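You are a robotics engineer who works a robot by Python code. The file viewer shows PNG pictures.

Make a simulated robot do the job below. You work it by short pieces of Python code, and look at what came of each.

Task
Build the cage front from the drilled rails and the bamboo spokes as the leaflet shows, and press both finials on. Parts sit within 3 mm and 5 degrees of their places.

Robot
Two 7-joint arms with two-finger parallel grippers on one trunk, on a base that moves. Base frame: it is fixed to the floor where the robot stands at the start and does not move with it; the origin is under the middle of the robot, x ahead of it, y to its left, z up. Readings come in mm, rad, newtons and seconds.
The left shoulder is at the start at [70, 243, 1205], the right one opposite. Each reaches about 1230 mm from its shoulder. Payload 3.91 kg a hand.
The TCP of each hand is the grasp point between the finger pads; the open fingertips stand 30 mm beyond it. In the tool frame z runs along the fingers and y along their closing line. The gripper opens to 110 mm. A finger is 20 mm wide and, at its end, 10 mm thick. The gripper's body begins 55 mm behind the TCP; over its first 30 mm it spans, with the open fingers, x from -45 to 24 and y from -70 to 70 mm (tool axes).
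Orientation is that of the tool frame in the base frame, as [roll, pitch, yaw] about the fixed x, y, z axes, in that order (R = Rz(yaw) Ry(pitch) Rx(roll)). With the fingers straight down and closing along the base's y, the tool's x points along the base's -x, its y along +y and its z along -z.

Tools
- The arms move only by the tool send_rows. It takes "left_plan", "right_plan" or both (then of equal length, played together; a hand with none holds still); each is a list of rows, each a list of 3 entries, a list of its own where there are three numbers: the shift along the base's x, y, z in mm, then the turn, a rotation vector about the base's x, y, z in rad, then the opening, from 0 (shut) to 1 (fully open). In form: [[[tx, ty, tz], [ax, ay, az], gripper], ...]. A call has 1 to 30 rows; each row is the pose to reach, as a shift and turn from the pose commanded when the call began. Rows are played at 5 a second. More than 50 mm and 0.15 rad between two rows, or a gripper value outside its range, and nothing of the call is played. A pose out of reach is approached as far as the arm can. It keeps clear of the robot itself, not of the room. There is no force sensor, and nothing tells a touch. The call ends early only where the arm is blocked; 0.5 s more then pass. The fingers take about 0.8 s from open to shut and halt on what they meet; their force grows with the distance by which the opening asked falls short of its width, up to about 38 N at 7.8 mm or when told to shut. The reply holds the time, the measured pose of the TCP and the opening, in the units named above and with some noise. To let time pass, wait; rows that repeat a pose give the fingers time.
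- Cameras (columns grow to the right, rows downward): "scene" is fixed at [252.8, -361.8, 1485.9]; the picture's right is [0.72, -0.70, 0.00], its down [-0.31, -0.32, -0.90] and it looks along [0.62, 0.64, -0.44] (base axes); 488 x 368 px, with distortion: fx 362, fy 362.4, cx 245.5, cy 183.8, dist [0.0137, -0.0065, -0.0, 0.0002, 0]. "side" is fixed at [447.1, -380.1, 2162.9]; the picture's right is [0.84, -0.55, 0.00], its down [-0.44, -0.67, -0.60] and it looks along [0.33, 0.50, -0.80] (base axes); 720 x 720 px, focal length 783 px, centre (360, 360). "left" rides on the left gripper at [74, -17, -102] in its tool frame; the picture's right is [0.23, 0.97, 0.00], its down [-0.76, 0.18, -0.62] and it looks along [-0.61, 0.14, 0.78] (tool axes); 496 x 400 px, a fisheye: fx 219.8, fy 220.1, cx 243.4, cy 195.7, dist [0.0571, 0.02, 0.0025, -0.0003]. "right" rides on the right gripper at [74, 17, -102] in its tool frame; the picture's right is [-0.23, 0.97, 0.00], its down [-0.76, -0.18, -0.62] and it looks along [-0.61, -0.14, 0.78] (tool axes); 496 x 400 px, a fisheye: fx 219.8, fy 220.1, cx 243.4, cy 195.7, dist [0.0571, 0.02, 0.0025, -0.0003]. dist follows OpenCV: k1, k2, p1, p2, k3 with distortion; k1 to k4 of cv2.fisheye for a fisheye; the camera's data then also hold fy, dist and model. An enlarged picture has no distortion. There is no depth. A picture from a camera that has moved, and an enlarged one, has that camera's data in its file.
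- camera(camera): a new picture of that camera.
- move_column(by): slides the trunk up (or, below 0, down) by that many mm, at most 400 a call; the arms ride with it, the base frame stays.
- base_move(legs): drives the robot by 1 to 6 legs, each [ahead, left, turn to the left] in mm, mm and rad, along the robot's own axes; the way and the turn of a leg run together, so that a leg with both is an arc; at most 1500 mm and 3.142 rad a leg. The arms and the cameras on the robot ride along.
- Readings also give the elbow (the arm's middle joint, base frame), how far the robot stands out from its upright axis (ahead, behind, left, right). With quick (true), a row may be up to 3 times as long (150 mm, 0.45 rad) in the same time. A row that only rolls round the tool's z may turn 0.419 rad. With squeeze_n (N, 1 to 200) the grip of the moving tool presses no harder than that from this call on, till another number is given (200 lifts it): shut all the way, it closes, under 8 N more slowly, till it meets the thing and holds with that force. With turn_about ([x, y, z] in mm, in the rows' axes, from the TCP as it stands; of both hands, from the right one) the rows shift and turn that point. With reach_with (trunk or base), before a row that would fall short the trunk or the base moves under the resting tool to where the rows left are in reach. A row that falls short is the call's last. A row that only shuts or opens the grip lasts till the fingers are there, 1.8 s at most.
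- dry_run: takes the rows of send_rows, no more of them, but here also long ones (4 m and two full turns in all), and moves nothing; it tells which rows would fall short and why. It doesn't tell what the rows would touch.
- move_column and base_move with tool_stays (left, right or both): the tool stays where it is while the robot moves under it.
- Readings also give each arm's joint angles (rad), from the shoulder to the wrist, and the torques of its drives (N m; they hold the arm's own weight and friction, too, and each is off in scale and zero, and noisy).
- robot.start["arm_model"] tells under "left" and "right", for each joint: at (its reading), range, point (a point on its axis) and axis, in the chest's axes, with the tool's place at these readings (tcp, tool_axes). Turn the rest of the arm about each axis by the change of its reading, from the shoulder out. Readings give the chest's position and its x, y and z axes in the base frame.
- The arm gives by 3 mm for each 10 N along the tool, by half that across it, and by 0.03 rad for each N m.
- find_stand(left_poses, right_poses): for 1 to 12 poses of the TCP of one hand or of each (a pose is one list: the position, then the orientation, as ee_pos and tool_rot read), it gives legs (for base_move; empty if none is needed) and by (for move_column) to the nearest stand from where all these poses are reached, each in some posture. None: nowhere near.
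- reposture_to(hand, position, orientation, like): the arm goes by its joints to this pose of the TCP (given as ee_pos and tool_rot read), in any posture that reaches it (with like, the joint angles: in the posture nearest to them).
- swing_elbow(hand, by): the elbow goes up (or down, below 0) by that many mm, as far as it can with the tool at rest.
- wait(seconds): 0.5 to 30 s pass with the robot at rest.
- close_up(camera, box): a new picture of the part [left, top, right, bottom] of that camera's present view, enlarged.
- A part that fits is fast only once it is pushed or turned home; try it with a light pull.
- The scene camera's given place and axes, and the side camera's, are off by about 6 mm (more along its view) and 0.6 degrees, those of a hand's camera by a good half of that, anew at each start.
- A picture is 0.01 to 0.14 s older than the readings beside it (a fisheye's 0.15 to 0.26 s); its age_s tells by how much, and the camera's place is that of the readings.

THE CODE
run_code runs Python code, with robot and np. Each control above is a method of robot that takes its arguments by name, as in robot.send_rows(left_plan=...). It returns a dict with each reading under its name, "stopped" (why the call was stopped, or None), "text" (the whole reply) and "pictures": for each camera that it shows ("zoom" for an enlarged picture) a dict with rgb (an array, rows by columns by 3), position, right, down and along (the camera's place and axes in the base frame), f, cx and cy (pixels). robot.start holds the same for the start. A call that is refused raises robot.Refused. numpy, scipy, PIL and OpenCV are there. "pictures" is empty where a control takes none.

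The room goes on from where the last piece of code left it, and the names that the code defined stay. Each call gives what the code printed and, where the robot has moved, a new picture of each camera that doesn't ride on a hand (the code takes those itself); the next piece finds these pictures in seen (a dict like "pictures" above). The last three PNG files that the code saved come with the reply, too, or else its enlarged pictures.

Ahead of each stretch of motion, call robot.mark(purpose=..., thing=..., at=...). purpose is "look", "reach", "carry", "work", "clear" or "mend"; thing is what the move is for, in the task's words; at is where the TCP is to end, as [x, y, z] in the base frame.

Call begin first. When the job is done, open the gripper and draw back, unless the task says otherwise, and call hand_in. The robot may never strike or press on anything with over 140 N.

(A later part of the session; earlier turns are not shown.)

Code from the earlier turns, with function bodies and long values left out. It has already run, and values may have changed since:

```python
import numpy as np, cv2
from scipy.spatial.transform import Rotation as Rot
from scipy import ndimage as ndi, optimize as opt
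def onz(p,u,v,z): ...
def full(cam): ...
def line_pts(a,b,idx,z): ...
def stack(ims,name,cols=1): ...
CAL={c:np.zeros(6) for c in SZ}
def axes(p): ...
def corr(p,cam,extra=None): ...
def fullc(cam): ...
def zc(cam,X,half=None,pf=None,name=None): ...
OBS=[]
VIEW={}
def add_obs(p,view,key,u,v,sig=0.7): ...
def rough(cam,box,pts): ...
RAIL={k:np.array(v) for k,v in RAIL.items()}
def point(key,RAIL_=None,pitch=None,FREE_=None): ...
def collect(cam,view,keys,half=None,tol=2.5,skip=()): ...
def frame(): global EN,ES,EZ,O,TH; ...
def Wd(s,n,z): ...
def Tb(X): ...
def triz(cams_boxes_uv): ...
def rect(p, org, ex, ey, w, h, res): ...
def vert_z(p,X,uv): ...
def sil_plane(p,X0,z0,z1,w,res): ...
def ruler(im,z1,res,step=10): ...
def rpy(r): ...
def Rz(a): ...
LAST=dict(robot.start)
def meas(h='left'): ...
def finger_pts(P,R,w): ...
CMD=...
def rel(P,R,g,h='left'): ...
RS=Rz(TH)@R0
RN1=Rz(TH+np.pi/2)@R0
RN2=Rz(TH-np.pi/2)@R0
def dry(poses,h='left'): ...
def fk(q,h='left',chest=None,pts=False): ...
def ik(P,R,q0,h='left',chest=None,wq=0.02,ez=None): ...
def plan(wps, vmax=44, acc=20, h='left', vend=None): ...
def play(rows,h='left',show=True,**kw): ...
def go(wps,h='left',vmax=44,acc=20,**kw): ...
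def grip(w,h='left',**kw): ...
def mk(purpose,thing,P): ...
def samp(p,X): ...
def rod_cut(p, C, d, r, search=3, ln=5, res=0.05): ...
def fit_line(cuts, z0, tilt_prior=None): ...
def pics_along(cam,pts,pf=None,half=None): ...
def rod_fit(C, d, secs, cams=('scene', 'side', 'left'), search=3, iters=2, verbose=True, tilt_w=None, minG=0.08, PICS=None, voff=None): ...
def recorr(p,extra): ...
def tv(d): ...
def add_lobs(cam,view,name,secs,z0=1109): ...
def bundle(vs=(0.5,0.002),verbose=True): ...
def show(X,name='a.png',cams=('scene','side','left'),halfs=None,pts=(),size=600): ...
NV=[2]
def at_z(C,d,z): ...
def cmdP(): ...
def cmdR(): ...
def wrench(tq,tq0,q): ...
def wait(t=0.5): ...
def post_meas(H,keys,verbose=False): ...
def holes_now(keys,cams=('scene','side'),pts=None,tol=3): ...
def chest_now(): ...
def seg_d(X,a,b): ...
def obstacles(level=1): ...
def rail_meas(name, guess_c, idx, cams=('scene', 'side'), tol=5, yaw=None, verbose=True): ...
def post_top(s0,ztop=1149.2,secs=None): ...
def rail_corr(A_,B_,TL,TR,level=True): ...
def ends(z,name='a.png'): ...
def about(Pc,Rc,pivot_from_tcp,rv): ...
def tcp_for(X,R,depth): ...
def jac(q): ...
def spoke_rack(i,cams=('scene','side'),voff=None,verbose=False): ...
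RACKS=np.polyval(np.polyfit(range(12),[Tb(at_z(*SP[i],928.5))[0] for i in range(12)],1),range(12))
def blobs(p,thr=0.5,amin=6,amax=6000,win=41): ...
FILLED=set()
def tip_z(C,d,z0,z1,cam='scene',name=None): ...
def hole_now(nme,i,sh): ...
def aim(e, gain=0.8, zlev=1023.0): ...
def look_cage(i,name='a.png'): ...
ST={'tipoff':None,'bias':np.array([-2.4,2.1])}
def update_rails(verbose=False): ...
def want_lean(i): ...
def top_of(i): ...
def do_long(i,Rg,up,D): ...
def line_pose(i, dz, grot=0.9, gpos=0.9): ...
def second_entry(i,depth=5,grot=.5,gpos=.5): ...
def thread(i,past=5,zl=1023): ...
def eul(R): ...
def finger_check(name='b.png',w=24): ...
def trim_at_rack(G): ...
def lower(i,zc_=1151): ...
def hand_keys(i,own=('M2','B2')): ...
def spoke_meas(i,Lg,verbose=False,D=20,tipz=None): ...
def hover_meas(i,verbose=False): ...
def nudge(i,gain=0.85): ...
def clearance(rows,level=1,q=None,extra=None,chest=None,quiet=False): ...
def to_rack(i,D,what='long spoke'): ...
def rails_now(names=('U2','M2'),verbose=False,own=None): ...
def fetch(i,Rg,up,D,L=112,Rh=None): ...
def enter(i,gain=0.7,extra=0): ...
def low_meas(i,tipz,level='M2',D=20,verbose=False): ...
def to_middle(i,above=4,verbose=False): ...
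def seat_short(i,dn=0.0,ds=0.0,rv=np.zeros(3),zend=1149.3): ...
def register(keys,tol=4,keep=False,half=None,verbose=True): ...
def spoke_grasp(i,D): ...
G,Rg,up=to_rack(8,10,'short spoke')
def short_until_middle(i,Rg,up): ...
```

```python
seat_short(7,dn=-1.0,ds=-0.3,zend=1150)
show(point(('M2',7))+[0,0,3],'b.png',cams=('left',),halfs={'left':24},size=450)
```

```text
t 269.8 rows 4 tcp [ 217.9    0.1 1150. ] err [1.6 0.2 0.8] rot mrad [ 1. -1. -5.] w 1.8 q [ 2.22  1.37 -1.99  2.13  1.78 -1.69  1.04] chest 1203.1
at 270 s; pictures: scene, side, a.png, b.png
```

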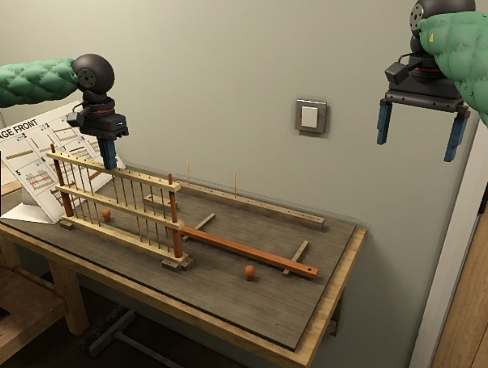

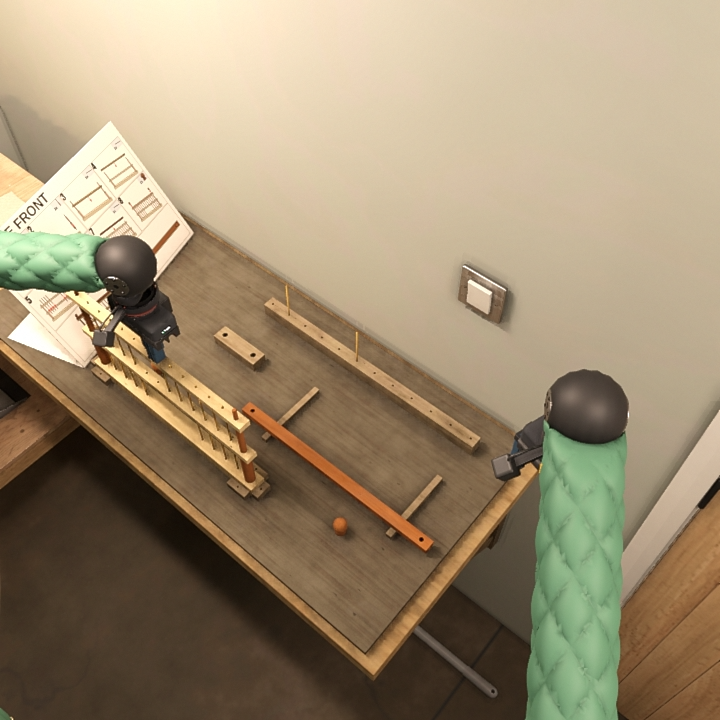

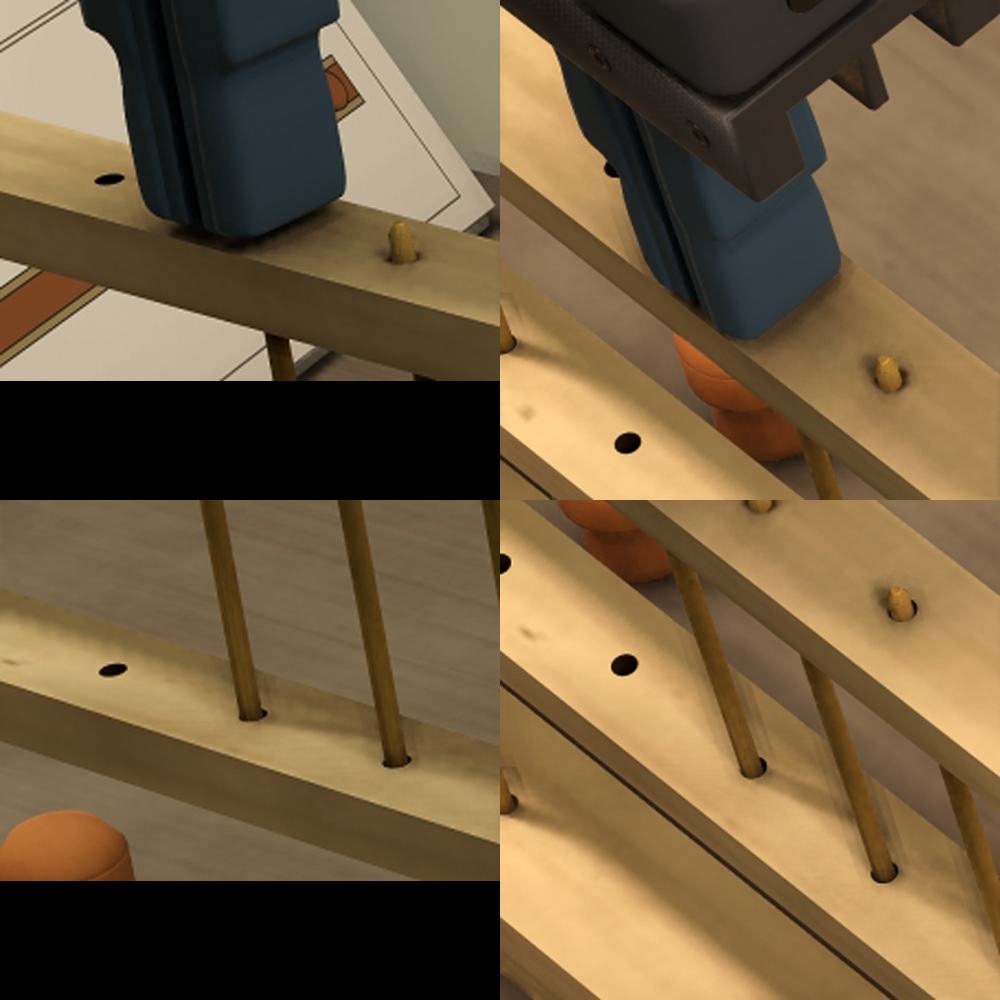

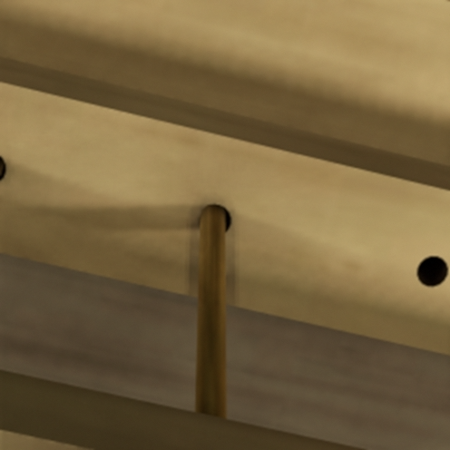

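```python
BIAS=0.6*EN+0.2*ES+np.array([0,0,-0.3])
G,Rg,up=to_rack(5,10,'short spoke');FILLED.add(7);trim_at_rack(G)
stack([top_of(j) for j in (7,8,9)],'c.png',3)
ST['bias']=np.array([-0.6,0.4])
short_until_middle(6,Rg,up)
```

```text
min clearance arm/body/camera/fingers [ 95. 114. 115.  47.] ik err 0.0 q end [ 1.83  0.74 -1.99  1.26  1.85 -1.42  0.75] elbow [  68.  -58. 1291.]
t 274.2 rows 16 tcp [ 379.6  323.5 1030.4] err [-0.2  1.1  1. ] rot mrad [ 2. -3. -3.] w 23.7 q [ 1.85  0.74 -2.    1.27  1.85 -1.41  0.75] chest 1203.5
finger centre - aim [0.  0.7 0.7] elbow [  65.  -73. 1307.]
t 275.8 rows 1 tcp [ 379.8  323.7 1030.6] err [-0.   1.4  1.2] rot mrad [ 2. -5. -5.] w 2.2 q [ 1.85  0.74 -2.    1.26  1.85 -1.41  0.75] chest 1203.5
min clearance arm/body/camera/fingers [102. 186. 178. 110.] ik err 0.0 q end [ 2.36  1.36 -1.93  2.03  1.9  -1.87  0.99] elbow [-191. -290. 1291.]
t 280.2 rows 20 tcp [ 185.2    0.4 1258.8] err [-0.2 -0.2  0.4] rot mrad [-5. -2. -4.] w 2.2 q [ 2.33  1.36 -1.9   2.03  1.9  -1.86  0.99] chest 1205.9
wait t 280.7 err [-0.2 -0.1  0.5]
U2 [[0.2, 0.07], [0.07, -0.0]]
M2 [[-0.02, -0.13], [0.04, -0.23], [-0.04, -0.26], [0.04, -0.07]]
left51 [('U2', 5), ('M2', 5), ('M2', 6), ('C', 0)] res [0.11 0.03 0.1  0.05] off [-0.51 -1.02 -0.53] [ 0.2  0.7 -0.7]
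  scene [(-108, 0.09, 1.65), (-95, 0.06, 1.62), (-83, 0.06, 1.67), (-71, 0.08, 1.65), (-58, 0.13, 1.6), (-46, 0.08, 1.65), (-34, -0.04, 1.72), (-22, 0.03, 1.65)]
  side [(-108, -0.02, 1.6), (-95, -0.04, 1.62), (-83, -0.09, 1.62), (-71, -0.17, 1.6), (-58, -0.09, 1.62), (-46, -0.09, 1.57), (-34, 0.08, 1.65), (-22, -0.02, 1.65)]
  left [(-108, -0.03, 1.62), (-95, -0.03, 1.62), (-83, -0.01, 1.75), (-71, 0.01, 1.77), (-58, 0.01, 1.72), (-46, -0.02, 1.7), (-34, -0.03, 1.7)]
spoke at hole [ 0.93 -1.09] lean [-3.1 10.6] at pads [1.4 0.1]
tip above rail 6.4 (seen 6.4) cmd-spoke [-1.66  1.46]
t 282.2 rows 6 tcp [ 183.2    2.3 1249.4] err [-1.5  1.   2. ] rot mrad [ 2.  2. -4.] w 1.6 q [ 2.32  1.37 -1.91  2.04  1.88 -1.85  0.98] chest 1205.9
spoke at hole [-0.62  0.19] lean [2.3 3.9] at pads [ 2.5 -1.4]
lag 1.4 entered
t 284.1 rows 8 tcp [ 185.7    0.7 1156.2] err [ 0.7 -0.1  1.5] rot mrad [ 2. -4. -4.] w 1.6 q [ 2.23  1.42 -1.97  2.12  1.77 -1.72  0.98] chest 1204.6
wait t 284.6 err [ 0.8 -0.1  1.8]
M2 [[0.09, -0.32], [-0.1, -0.23]]
left53 [('U2', 5), ('M2', 5)] res [0.16 0.12] off [-0.46  1.08 -0.95] [3.4 0.  0.3]
  scene [(-44, 0.02, 1.65), (-51, 0.07, 1.6), (-58, 0.02, 1.65), (-65, 0.04, 1.62), (-72, 0.04, 1.62), (-79, 0.04, 1.62), (-86, 0.04, 1.67)]
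  side [(-44, -0.05, 1.52), (-51, -0.07, 1.6), (-58, 0.1, 1.42), (-65, -0.1, 1.67), (-72, -0.03, 1.6), (-79, -0.04, 1.6), (-86, -0.04, 1.65)]
  left [(-44, 0.02, 1.62), (-51, 0.03, 1.62), (-58, 0.01, 1.6), (-65, -0.19, 1.35), (-72, -0.18, 1.4), (-79, 0.02, 1.6), (-86, 0.06, 1.62)]
spoke at M2 [ 0.87 -0.53] in upper hole [ 0.53 -1.32] lean [-4.4 -3.1] rail shifts {'M2': [-0.0, -0.28, 0.0]}
tip 1025.9000000000074 1026.8000000000045
at 285 s; pictures: scene, side, c.png, a.png
```

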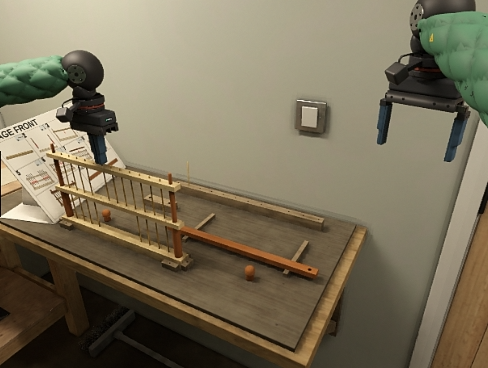

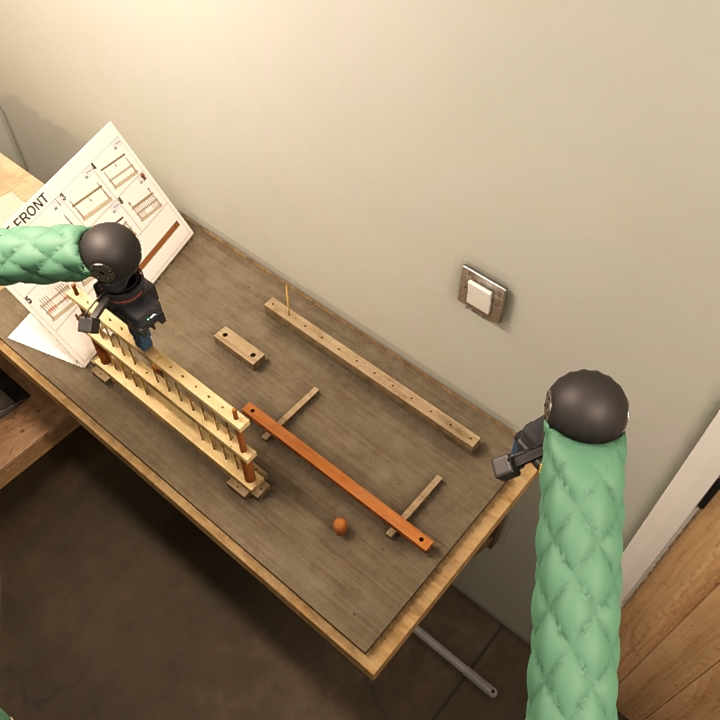

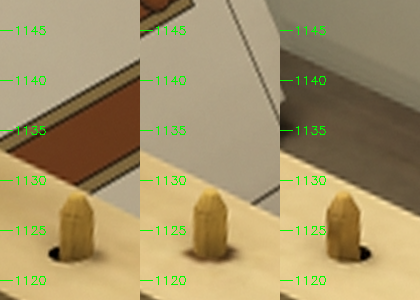

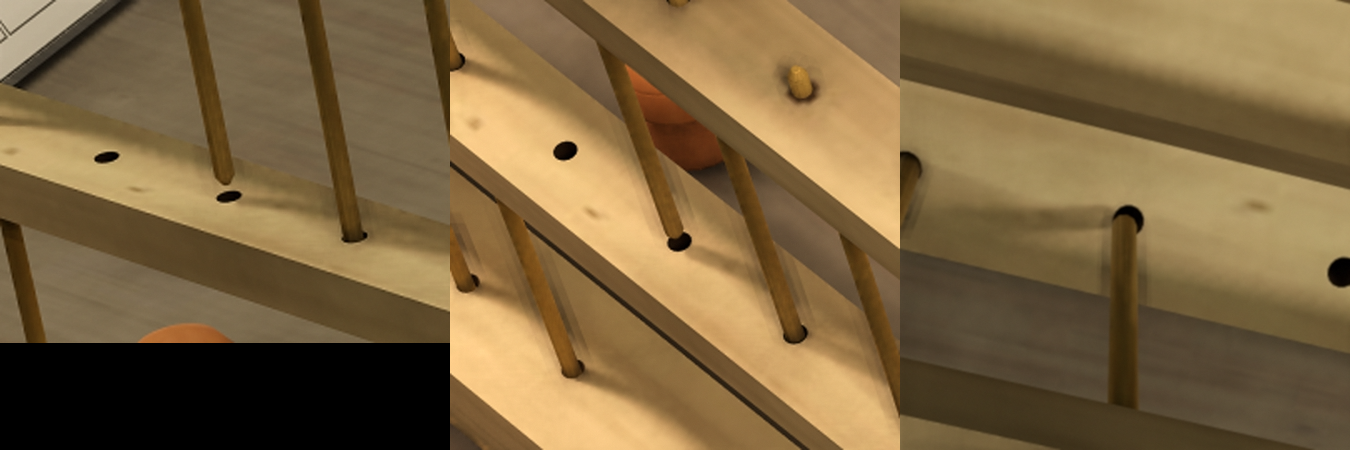

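```python
print(ST,FILLED,BIAS)
print(meas('left'))
```

```text
{'tipoff': np.float64(129.6999999999955), 'bias': array([-0.6,  0.4]), 'D': 10, 'L': 112, 'C': array([ 583.097,  488.084, 1122.753]), 'd': array([-0.004,  0.003,  1.   ]), 'e': array([ 0.869, -0.526,  0.   ]), 'h': np.float64(6.4465625328355145)} {1, 2, 3, 4, 7, 8, 9, 10, 11, 12} [ 0.632 -0.018 -0.3  ]
(array([ 584.6,  489.4, 1156.5]), array([[-0.958, -0.286,  0.006],
       [-0.287,  0.958, -0.005],
       [-0.004, -0.007, -1.   ]]))
at 285 s; pictures: none, as the robot has not moved
```

```python
mk('work','short spoke',point(('U2',6))+[0,0,27])
seat_short(6,dn=+0.6,ds=-0.6,zend=1150)
print(meas()[0],cmdP())
```

```text
t 285.7 rows 4 tcp [ 185.8    1.1 1150.8] err [ 1.5 -0.3  2.6] rot mrad [ 2. -4. -4.] w 1.6 q [ 2.22  1.42 -1.98  2.12  1.76 -1.72  0.98] chest 1204.7
[ 585.   489.5 1150.8] [ 584.866  490.985 1148.202]
at 286 s; pictures: scene, side, a.png
```

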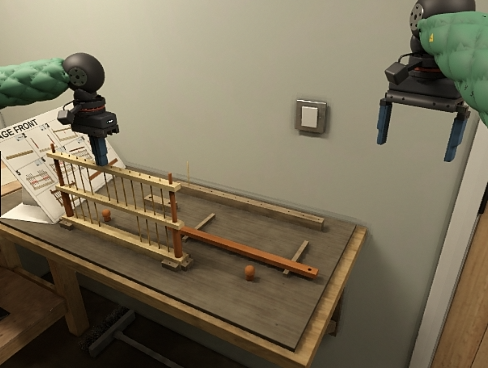

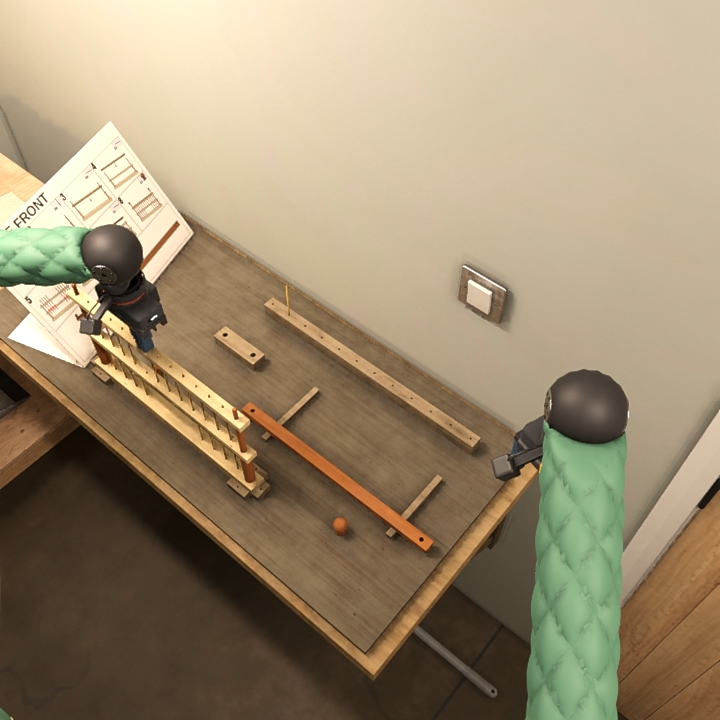

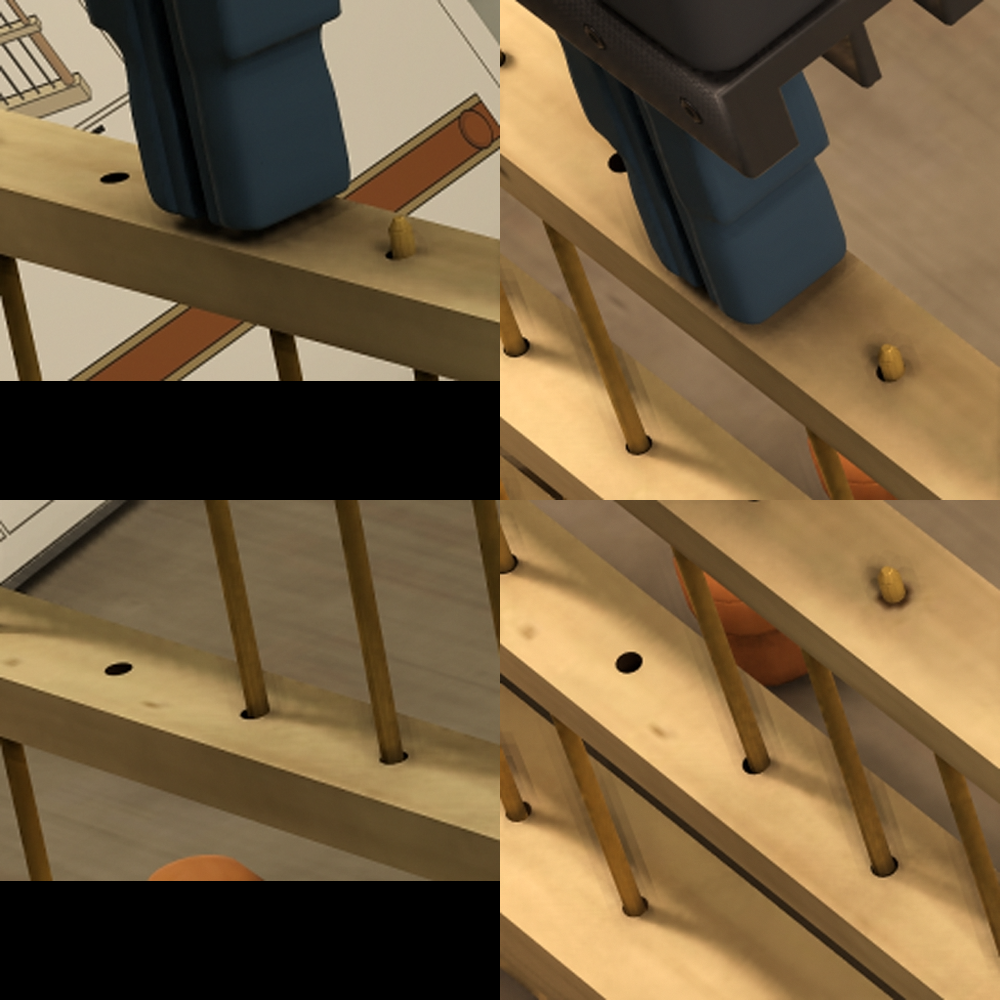

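```python
G,Rg,up=to_rack(1,10,'short spoke');FILLED.add(6)
print(top_of(6))
show(point(('U2',6))+[0,0,3],halfs={'scene':40,'side':45},cams=('scene','side'),size=500)
```

```text
min clearance arm/body/camera/fingers [ 66. 114. 117.  48.] ik err 0.0 q end [ 1.87  0.95 -2.02  1.27  1.81 -1.45  0.56] elbow [ -36. -112. 1281.]
t 290.3 rows 15 tcp [ 197.1  321.1 1029.4] err [ 0.5 -1.2  0. ] rot mrad [-0. -3. -2.] w 24.0 q [ 1.89  0.95 -2.05  1.28  1.82 -1.44  0.55] chest 1200.8
finger centre - aim [ 0.7 -1.6 -0.3] elbow [ -36. -125. 1292.]
[[[141 128 105]
  [120 108  85]
  [100  88  67]
  ...
  [188 173 148]
  [188 174 148]
  [189 175 148]]

 [[117 106  84]
  [ 99  87  66]
  [ 86  75  54]
  ...
  [188 174 149]
  [188 174 148]
  [189 175 149]]

 [[ 97  86  65]
  [ 97  87  65]
  [ 99  89  67]
  ...
  [188 175 149]
  [188 175 148]
  [189 176 149]]

 ...

 [[120  97  57]
  [117  94  54]
  [115  92  52]
  ...
  [236 208 148]
  [236 208 147]
  [236 207 147]]

 [[122  99  59]
  [119  97  56]
  [118  95  55]
  ...
  [237 208 148]
  [237 208 148]
  [235 206 146]]

 [[122 100  59]
  [122  99  59]
  [121  98  59]
  ...
  [237 208 148]
  [237 208 149]
  [235 206 146]]]
at 290 s; pictures: scene, side, a.png
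```

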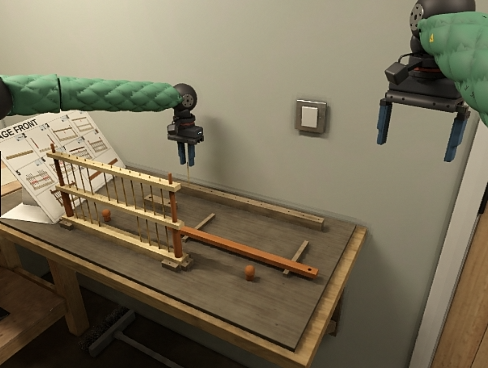

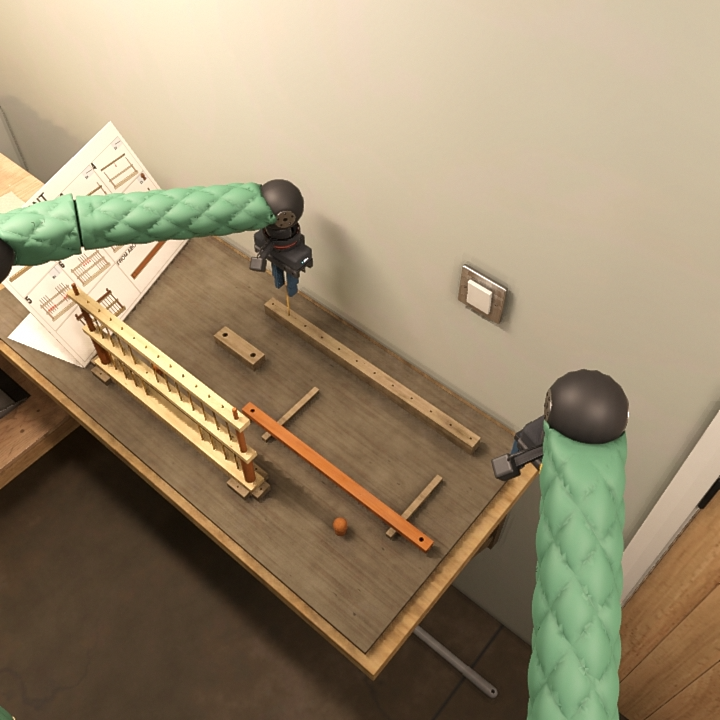

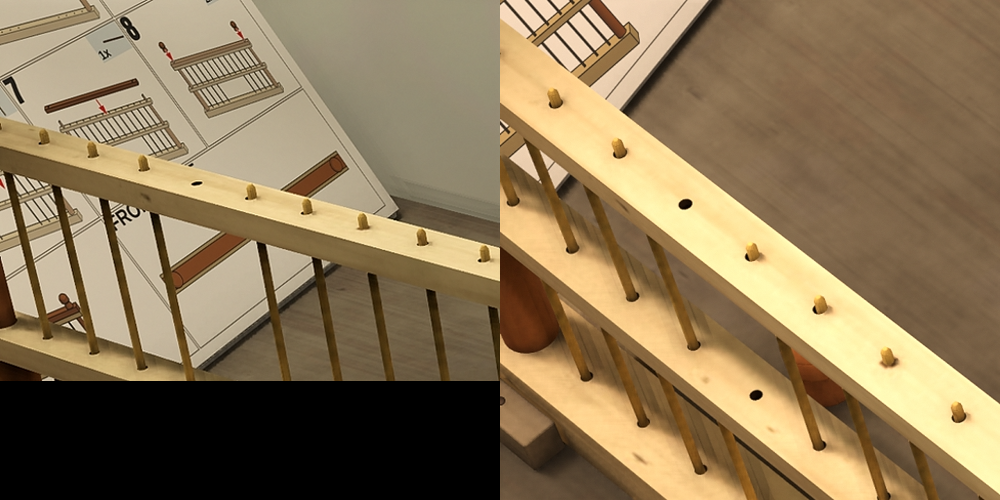

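```python
trim_at_rack(G)
ST['bias']=np.array([-0.8,0.6])
e=fetch(5,Rg,up,10)
show(point(('U2',5))+[0,0,5],halfs={'scene':14,'side':20,'left':24},size=450)
```

```text
t 291.9 rows 1 tcp [ 197.3  321.5 1029.5] err [ 0.7 -0.9  0.1] rot mrad [ 0. -3. -0.] w 2.2 q [ 1.89  0.95 -2.06  1.27  1.82 -1.43  0.55] chest 1205.0
min clearance arm/body/camera/fingers [ 77. 178. 185. 109.] ik err 0.0 q end [ 2.39  1.41 -1.95  2.02  1.88 -1.9   0.94] elbow [-203. -306. 1278.]
t 296.1 rows 19 tcp [ 155.9   -0.2 1258.3] err [ 1.6 -1.   1. ] rot mrad [-3. -3.  3.] w 2.2 q [ 2.36  1.4  -1.92  2.02  1.88 -1.89  0.94] chest 1204.3
wait t 296.6 err [ 1.5 -0.9  1.4]
M2 [[0.08, 0.1], [-0.16, 0.26]]
left54 [('M2', 5), ('C', 0)] res [0.05 0.04] off [ 0.03 -1.3  -0.17] [ 0.8  1.8 -1.2]
  scene [(-107, 0.08, 1.65), (-94, 0.11, 1.67), (-82, 0.08, 1.65), (-70, 0.08, 1.7), (-58, 0.14, 1.65), (-46, 0.14, 1.65), (-34, 0.09, 1.65), (-22, 0.09, 1.65)]
  side [(-107, -0.05, 1.62), (-94, -0.05, 1.57), (-82, -0.17, 1.6), (-70, -0.12, 1.5), (-58, -0.04, 1.57), (-46, -0.12, 1.6), (-34, -0.06, 1.75), (-22, -0.06, 1.6)]
  left [(-107, -0.02, 1.6), (-94, 0.01, 1.62), (-82, -0.32, 1.45), (-70, -0.01, 1.75), (-58, 0.01, 1.72), (-46, 0.02, 1.72), (-34, -0.03, 1.72), (-22, -0.91, 1.95)]
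spoke at hole [ 2.75 -0.72] lean [-2.7  6.1] at pads [1.7 0.4]
tip above rail 7.3 (seen 7.3) cmd-spoke [-3.55  1.32]
at 297 s; pictures: scene, side, a.png
```

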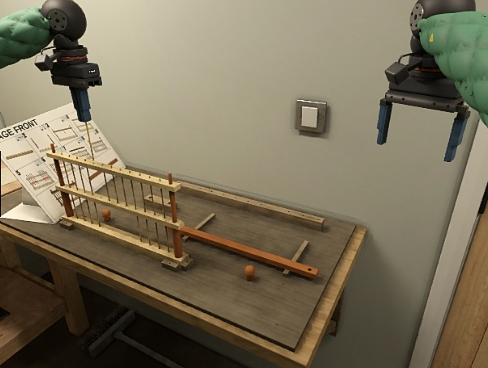

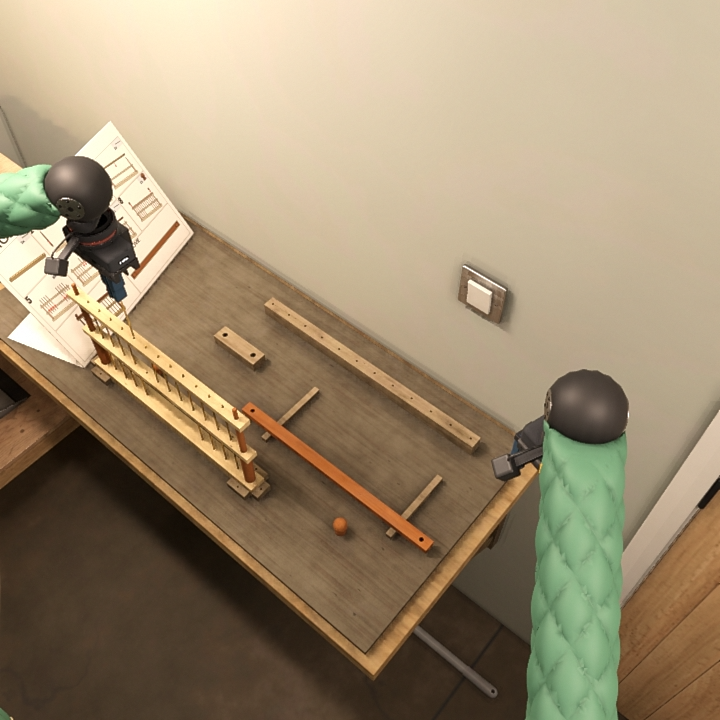

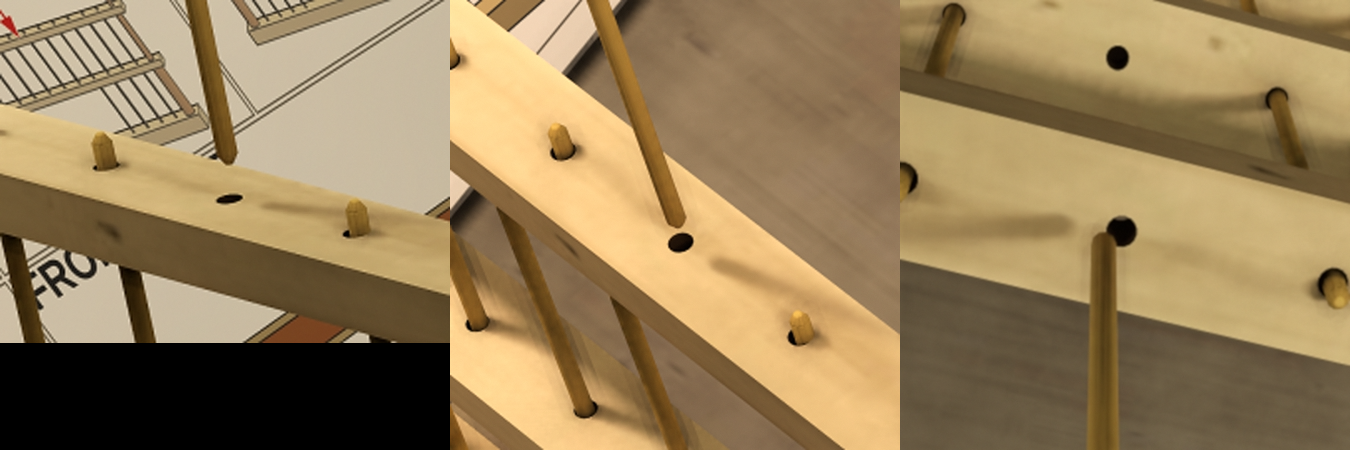

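```python
i=5
e=nudge(i,0.75)
if np.hypot(*e[:2])>1.45: e=nudge(i,0.6)
if np.hypot(*e[:2])<=1.45 and enter(i):
    e=to_middle(i,verbose=True);show(point(('M2',i))+[0,0,5],halfs={'scene':14,'side':20,'left':24},size=450)
else: show(point(('U2',i))+[0,0,5],halfs={'scene':14,'side':20,'left':24},size=450)
```

```text
t 297.3 rows 2 tcp [ 152.7    1.7 1254.9] err [0.3 0.3 1. ] rot mrad [-3. -4.  3.] w 2.2 q [ 2.36  1.41 -1.92  2.02  1.87 -1.89  0.94] chest 1204.3
wait t 297.8 err [0.7 0.3 1.2]
spoke at hole [-0.78  0.77] lean [-1.   4.8] at pads [ 1.2 -0.1]
tip above rail 3.8 (seen 3.8) cmd-spoke [-2.08  0.37]
t 298.8 rows 4 tcp [ 152.7    1.5 1246.4] err [-0.2  0.7  0.8] rot mrad [-1. -3.  3.] w 1.7 q [ 2.35  1.41 -1.93  2.03  1.86 -1.88  0.94] chest 1204.3
spoke at hole [-0.49  0.99] lean [-1.9  3.7] at pads [1.8 0.2]
lag -0.4 entered
t 300.7 rows 8 tcp [ 155.5    0.6 1155.9] err [2.  1.  1.2] rot mrad [-2.  1.  3.] w 1.7 q [ 2.27  1.47 -2.    2.1   1.76 -1.76  0.93] chest 1204.1
wait t 301.2 err [2.1 0.9 1.4]
no holes seen
  scene [(-44, 0.05, 1.62), (-51, 0.02, 1.65), (-58, 0.02, 1.65), (-65, 0.02, 1.65), (-72, -0.03, 1.7), (-79, -0.0, 1.57), (-86, 0.07, 1.65)]
  side [(-44, -0.01, 1.57), (-51, -0.03, 1.6), (-58, -0.03, 1.6), (-65, -0.0, 1.62), (-72, -0.03, 1.6), (-79, -0.03, 1.6), (-86, -0.0, 1.62)]
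  left [(-44, 0.02, 1.6), (-51, 0.02, 1.6), (-58, 0.02, 1.6), (-65, -0.18, 1.4), (-72, -0.18, 1.4), (-79, 0.02, 1.6), (-86, 0.08, 1.65)]
spoke at M2 [ 1.01 -0.74] in upper hole [ 0.85 -0.54] lean [-2.2  2.1] rail shifts {}
tip 1028.1000000000054 1027.600000000009
at 301 s; pictures: scene, side, a.png
```

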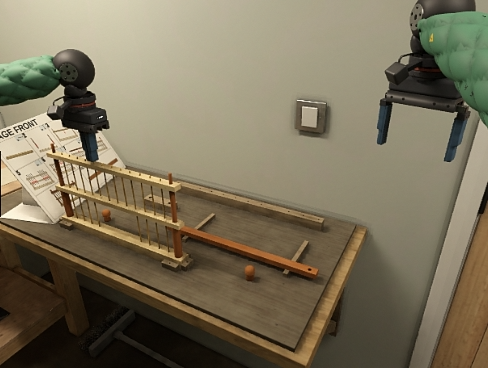

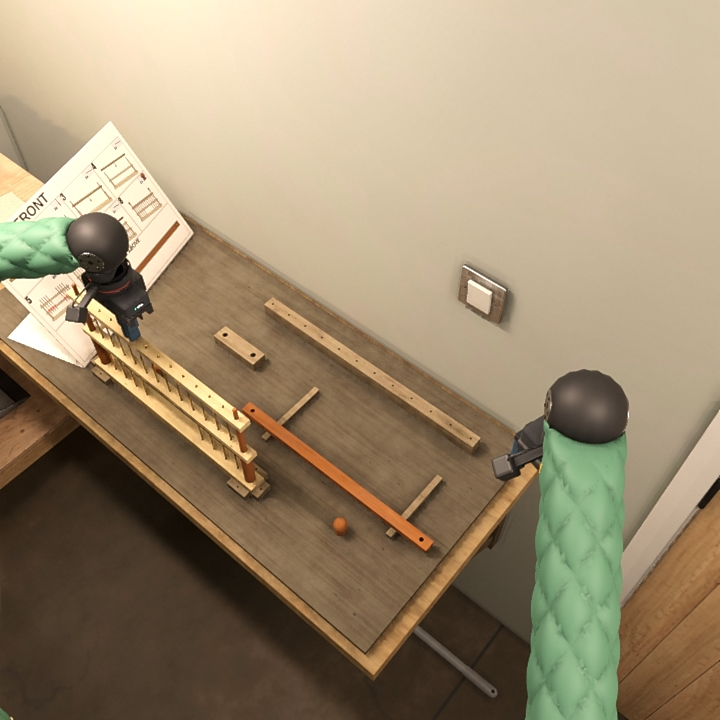

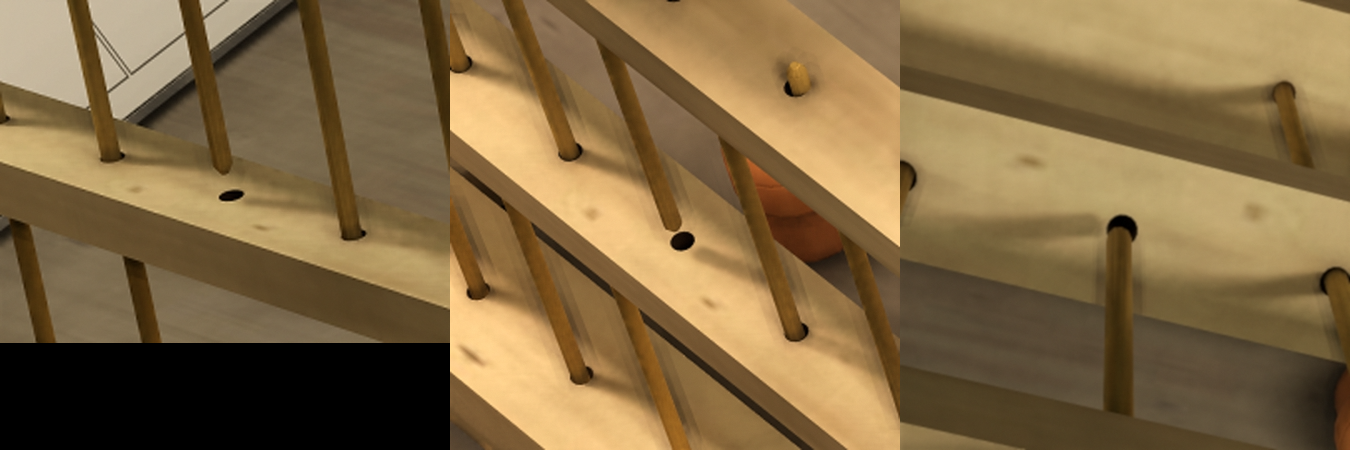

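```python
for cam in ('scene','side'): print(cam,Tb(seen[cam]['position']))
H=point(('M2',5));HU=point(('U2',5))
for k in range(2):
    vo=register([('M2',5),('C',0),('C',13)],keep=False,tol=4.5,half=50)
    zs=[z for z in (1078,1071,1064,1057,1050,1043,1036,1033)]
    C,d=rod_fit(HU,EZ,[(z-HU[2],1.62) for z in zs],voff=vo,verbose=False,search=3,iters=3)
    print((Tb(at_z(C,d,H[2]))-Tb(H)).round(2),(Tb(C)-Tb(HU)).round(2))
C,d=rod_fit(HU,EZ,[(z-HU[2],1.62) for z in zs],cams=('scene','side'),verbose=False,search=3,iters=3)
print('fixed only',(Tb(at_z(C,d,H[2]))-Tb(H)).round(2),(Tb(C)-Tb(HU)).round(2))
print(Tb(meas()[0]),Tb(HU))
```

```text
scene [ 904.804 -562.893 1485.9  ]
side [ 978.467 -382.169 2162.9  ]
left58 [('M2', 5)] res [0.02] off [ 0.26 -1.45 -0.31] [1.5 0.4 0.1]
[ 0.69 -0.58  0.  ] [ 0.38 -0.25  0.  ]
left59 [('M2', 5)] res [0.02] off [ 0.24 -1.45 -0.31] [1.5 0.3 0.1]
[ 0.68 -0.58  0.  ] [ 0.42 -0.27  0.  ]
fixed only [ 0.79 -0.65  0.  ] [ 0.67 -0.41  0.  ]
[ 155.548    0.538 1156.1  ] [ 155.192    0.238 1122.753]
at 301 s; pictures: 2299_zoom.png, 2301_zoom.png, 2303_zoom.png
```

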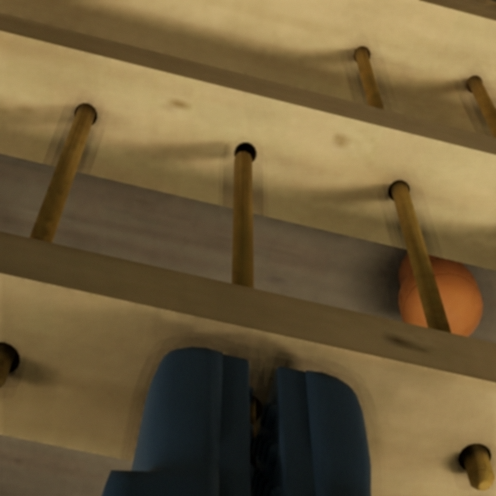

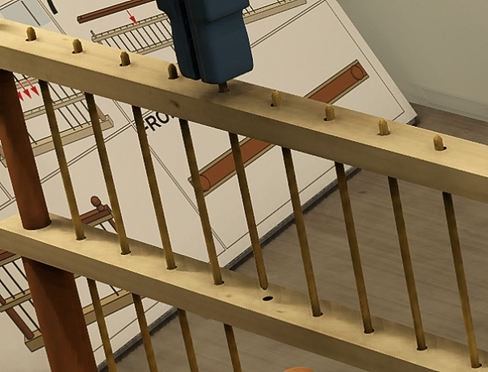

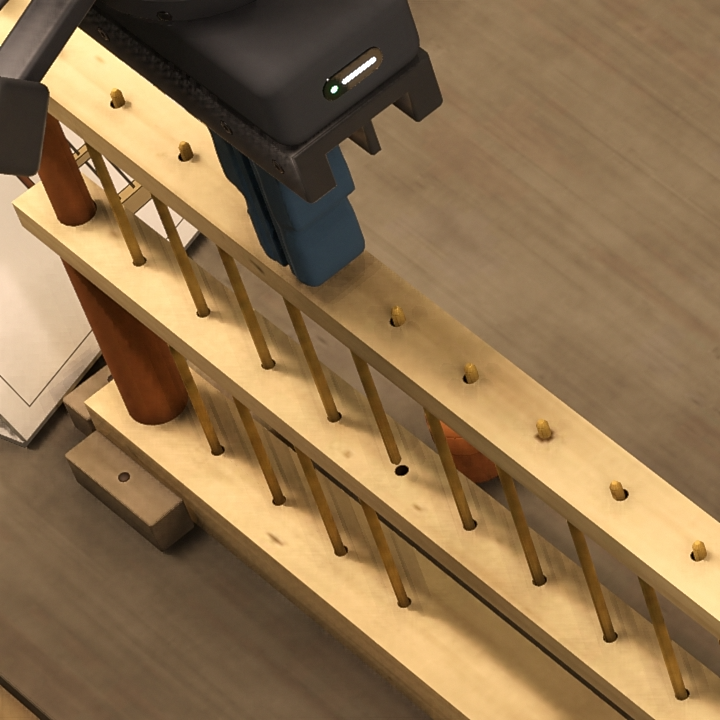

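```python
seat_short(5,dn=+0.4,ds=-0.45,zend=1149.3)
print(meas()[0],cmdP())
```

```text
t 302.5 rows 4 tcp [ 152.5   -0.2 1148.9] err [-0.5 -0.2  1. ] rot mrad [-3. -2.  3.] w 1.7 q [ 2.26  1.47 -2.    2.1   1.75 -1.75  0.93] chest 1204.1
[ 574.1  521.  1148.9] [ 574.469  520.573 1147.862]
at 302 s; pictures: scene, side, a.png
```

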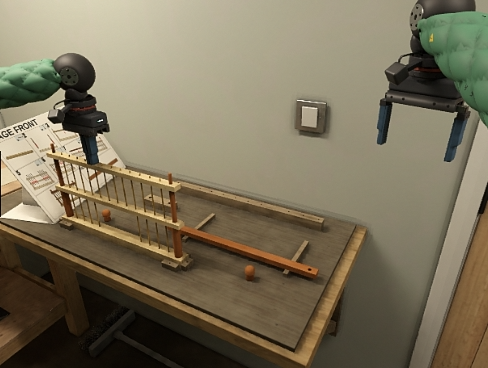

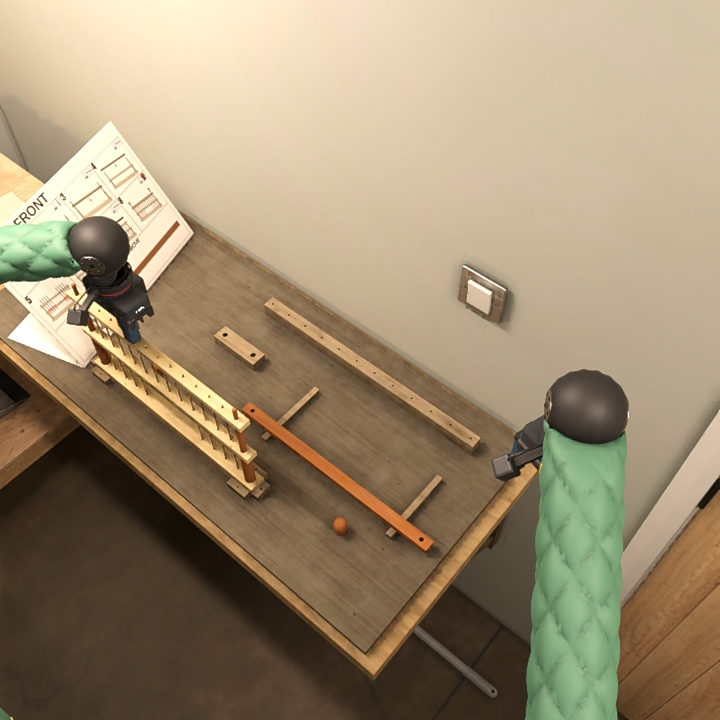

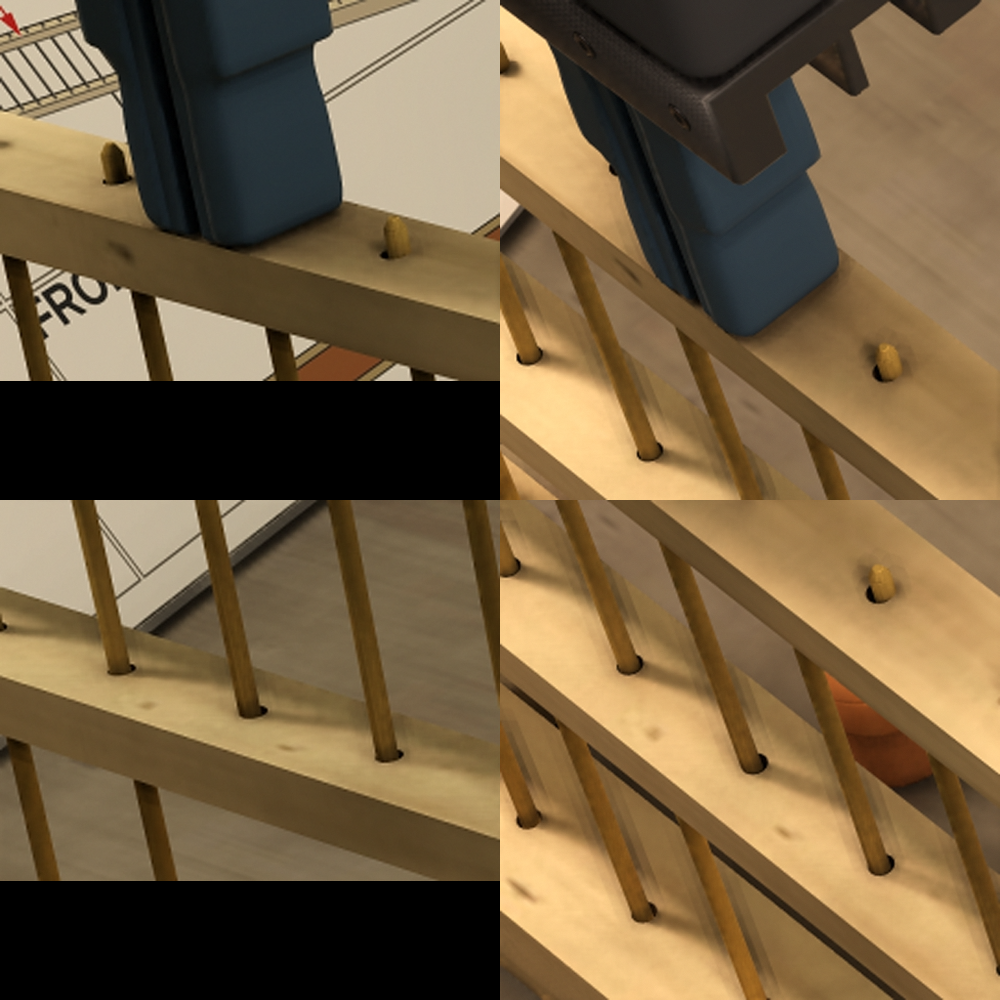

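```python
print({k:v for k,v in LAST.items() if k not in('pictures','text')})
print(RS@np.eye(3),RN1,RN2,CMD,CAL)
```

```text
{'stopped': None, 'time_s': 302.5, 'left_ee_pos': [574.1, 521.0, 1148.9], 'left_tool_rot': [-3.141, 0.0, -2.844], 'left_width': 1.7, 'left_joint angles': [2.257, 1.471, -2.002, 2.105, 1.749, -1.749, 0.93], 'left_joint torques': [22.31, -25.62, 16.48, -4.24, -0.26, -0.01, -0.09], 'left_elbow': [144.2, 775.3, 1251.1], 'right_ee_pos': [902.3, -129.5, 1267.5], 'right_tool_rot': [-3.136, -0.003, 3.141], 'right_width': 110.1, 'right_joint angles': [1.693, 0.478, -1.253, 1.323, -1.56, 1.955, -2.279], 'right_joint torques': [52.91, 0.51, 13.72, -0.5, -0.34, 0.32, -0.1], 'right_elbow': [561.9, -458.8, 1277.2], 'trunk travel left (down, up)': [-650.0, 290.0], 'robot x, y, heading': [-1.1, 0.8, 0.002], 'stands out': [968.0, 270.0, 866.0, 553.0], 'chest position': [10.6, 3.7, 1204.1], 'chest axes': [[1.0, 0.0, -0.0089], [0.0, 1.0, -0.003], [0.0089, 0.003, 1.0]], 'arm_model': {'left': {'at': [-0.02635, 1.88338, 0.14818, 1.96105, 1.89962, -1.55282, 0.41486], 'range': [[-1.15192, 2.96706], [-0.40143, 2.56563], [-2.56563, 2.56563], [0.03491, 2.51327], [-2.86234, 2.86234], [-2.00713, 2.00713], [-3.00197, 3.00197]], 'point': [[59.5, 152.2, 1.7], [59.5, 238.8, 2.0], [60.3, 393.1, 52.3], [99.2, 751.2, 174.4], [259.5, 718.7, 186.1], [570.0, 581.6, 184.6], [571.0, 581.8, 129.6]], 'axis': [[0.0, -1.0, -0.003], [0.9998, 0.0001, -0.0177], [-0.0054, -0.9506, -0.3103], [0.1311, 0.307, -0.9426], [-0.9148, 0.404, 0.0044], [-0.404, -0.9147, -0.0115], [-0.017, -0.005, 0.9998]], 'slides': [False, False, False, False, False, False, False], 'tcp': [573.3, 582.5, -5.4], 'tool_axes': [[-0.9999, 0.0011, -0.017], [0.001, 1.0, 0.005], [0.017, 0.005, -0.9998]]}, 'right': {'at': [1.68843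, 0.47839, -1.24739, 1.32279, -1.56451, 1.95547, -2.27992], 'range': [[-1.15192, 2.96706], [-0.40143, 2.56563], [-2.56563, 2.56563], [0.03491, 2.51327], [-2.86234, 2.86234], [-2.00713, 2.00713], [-3.00197, 3.00197]], 'point': [[59.5, -159.5, 0.8], [59.5, -246.1, 0.5], [202.4, -320.9, 18.4], [550.3, -464.1, 74.1], [673.8, -376.2, 136.7], [876.5, -138.0, 268.6], [877.5, -137.7, 213.6]], 'axis': [[0.0, -1.0, -0.003], [0.126, 0.003, -0.992], [0.8807, -0.4607, 0.1104], [-0.2646, -0.2849, 0.9213], [0.5972, 0.7017, 0.3885], [-0.7589, 0.6511, -0.0097], [0.0167, 0.0046, -0.9998]], 'slides': [False, False, False, False, False, False, False], 'tcp': [879.7, -137.1, 78.7], 'tool_axes': [[-0.9999, 0.0, -0.0167], [-0.0001, 1.0, 0.0046], [0.0167, 0.0046, -0.9998]]}}, "left joints allow a turn about the tool's z of": [3.84, -2.094]}
[[-0.957 -0.29   0.   ]
 [-0.29   0.957  0.   ]
 [ 0.     0.    -1.   ]] [[ 0.29  -0.957  0.   ]
 [-0.957 -0.29   0.   ]
 [ 0.     0.    -1.   ]] [[-0.29   0.957  0.   ]
 [ 0.957  0.29   0.   ]
 [ 0.     0.    -1.   ]] {'left': [array([ 574.469,  520.573, 1147.862]), array([[-0.957, -0.29 ,  0.003],
       [-0.29 ,  0.957,  0.002],
       [-0.003,  0.001, -1.   ]]), 0], 'right': [array([ 901.3, -129.5, 1268.2]), array([[-1.   ,  0.001, -0.001],
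       [ 0.001,  1.   , -0.004],
       [ 0.001, -0.004, -1.   ]]), 1.0]} {'scene': array([ 0.291, -0.962, 10.396, -0.004,  0.002,  0.008]), 'side': array([-0.341, -1.05 , -4.504, -0.002, -0.002, -0.006]), 'left': array([-0.93 ,  0.91 , -0.039,  0.002,  0.001, -0.   ]), 'right': array([-0.542, -1.064,  0.769,  0.001, -0.003, -0.   ])}
at 302 s; pictures: none, as the robot has not moved
```

```python
Cc=(point(('C',0))+point(('C',13)))/2;print(Tb(Cc),RAIL['C'],RAIL['U2'],Tb(point(('C',0))),Tb(point(('C',13))))
qB=np.array(LAST['left_joint angles'])
for nm,Rr in (('RN1',RN1),('RN2',RN2)):
  for z in (1180,1000,937):
    P=np.array([*Cc[:2],z])
    rows=[(cmdP()+(P-cmdP())*f+[0,0,60*(1-f)],Rot.from_rotvec(f*Rot.from_matrix(Rr@cmdR().T).as_rotvec()).as_matrix()@cmdR(),0.33) for f in np.linspace(0,1,12)]
    print(nm,z,end=' ');clearance(rows[-1:],2,q=None,quiet=True)
    q=qB.copy()
    for P_,R_,g in rows: q,e,el,mg=ik(P_,R_,q,chest=chest_now(),wq=0.1)
    clearance(rows[-1:],2,q=q)
```

```text
[504.694 104.628 923.056] [718.166 406.347 923.056  -1.277] [ 530.829  666.474 1122.753   -1.279] [303.891 104.578 923.056] [705.496 104.679 923.056]
RN1 1180 min clearance arm/body/camera/fingers [194. 116. 204. 106.] ik err 0.0 q end [ 2.16  0.74 -2.03  1.77  1.98 -1.45  2.77] elbow [  53. -107. 1416.]
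RN1 1000 min clearance arm/body/camera/fingers [ 56.  76. 157. 116.] ik err 0.0 q end [ 1.94  0.75 -2.08  1.82  1.78 -1.27  2.84] elbow [  59.  -72. 1332.]
RN1 937 min clearance arm/body/camera/fingers [ 28.  85. 165. 116.] ik err 0.0 q end [ 1.86  0.74 -2.1   1.82  1.71 -1.21  2.86] elbow [  65.  -62. 1300.]
RN2 1180 min clearance arm/body/camera/fingers [165. 116. 125. 106.] ik err 0.0 q end [ 2.02  0.78 -1.84  1.77  1.89 -1.56 -0.33] elbow [  43.  -90. 1365.]
RN2 1000 min clearance arm/body/camera/fingers [ 51.  76.  49. 116.] ik err 0.0 q end [ 1.86  0.78 -1.96  1.83  1.72 -1.34 -0.29] elbow [  48.  -69. 1298.]
RN2 937 min clearance arm/body/camera/fingers [ 26.  85.  60. 116.] ik err 0.0 q end [ 1.8   0.76 -2.    1.82  1.67 -1.27 -0.27] elbow [  55.  -61. 1273.]
at 302 s; pictures: none, as the robot has not moved
```

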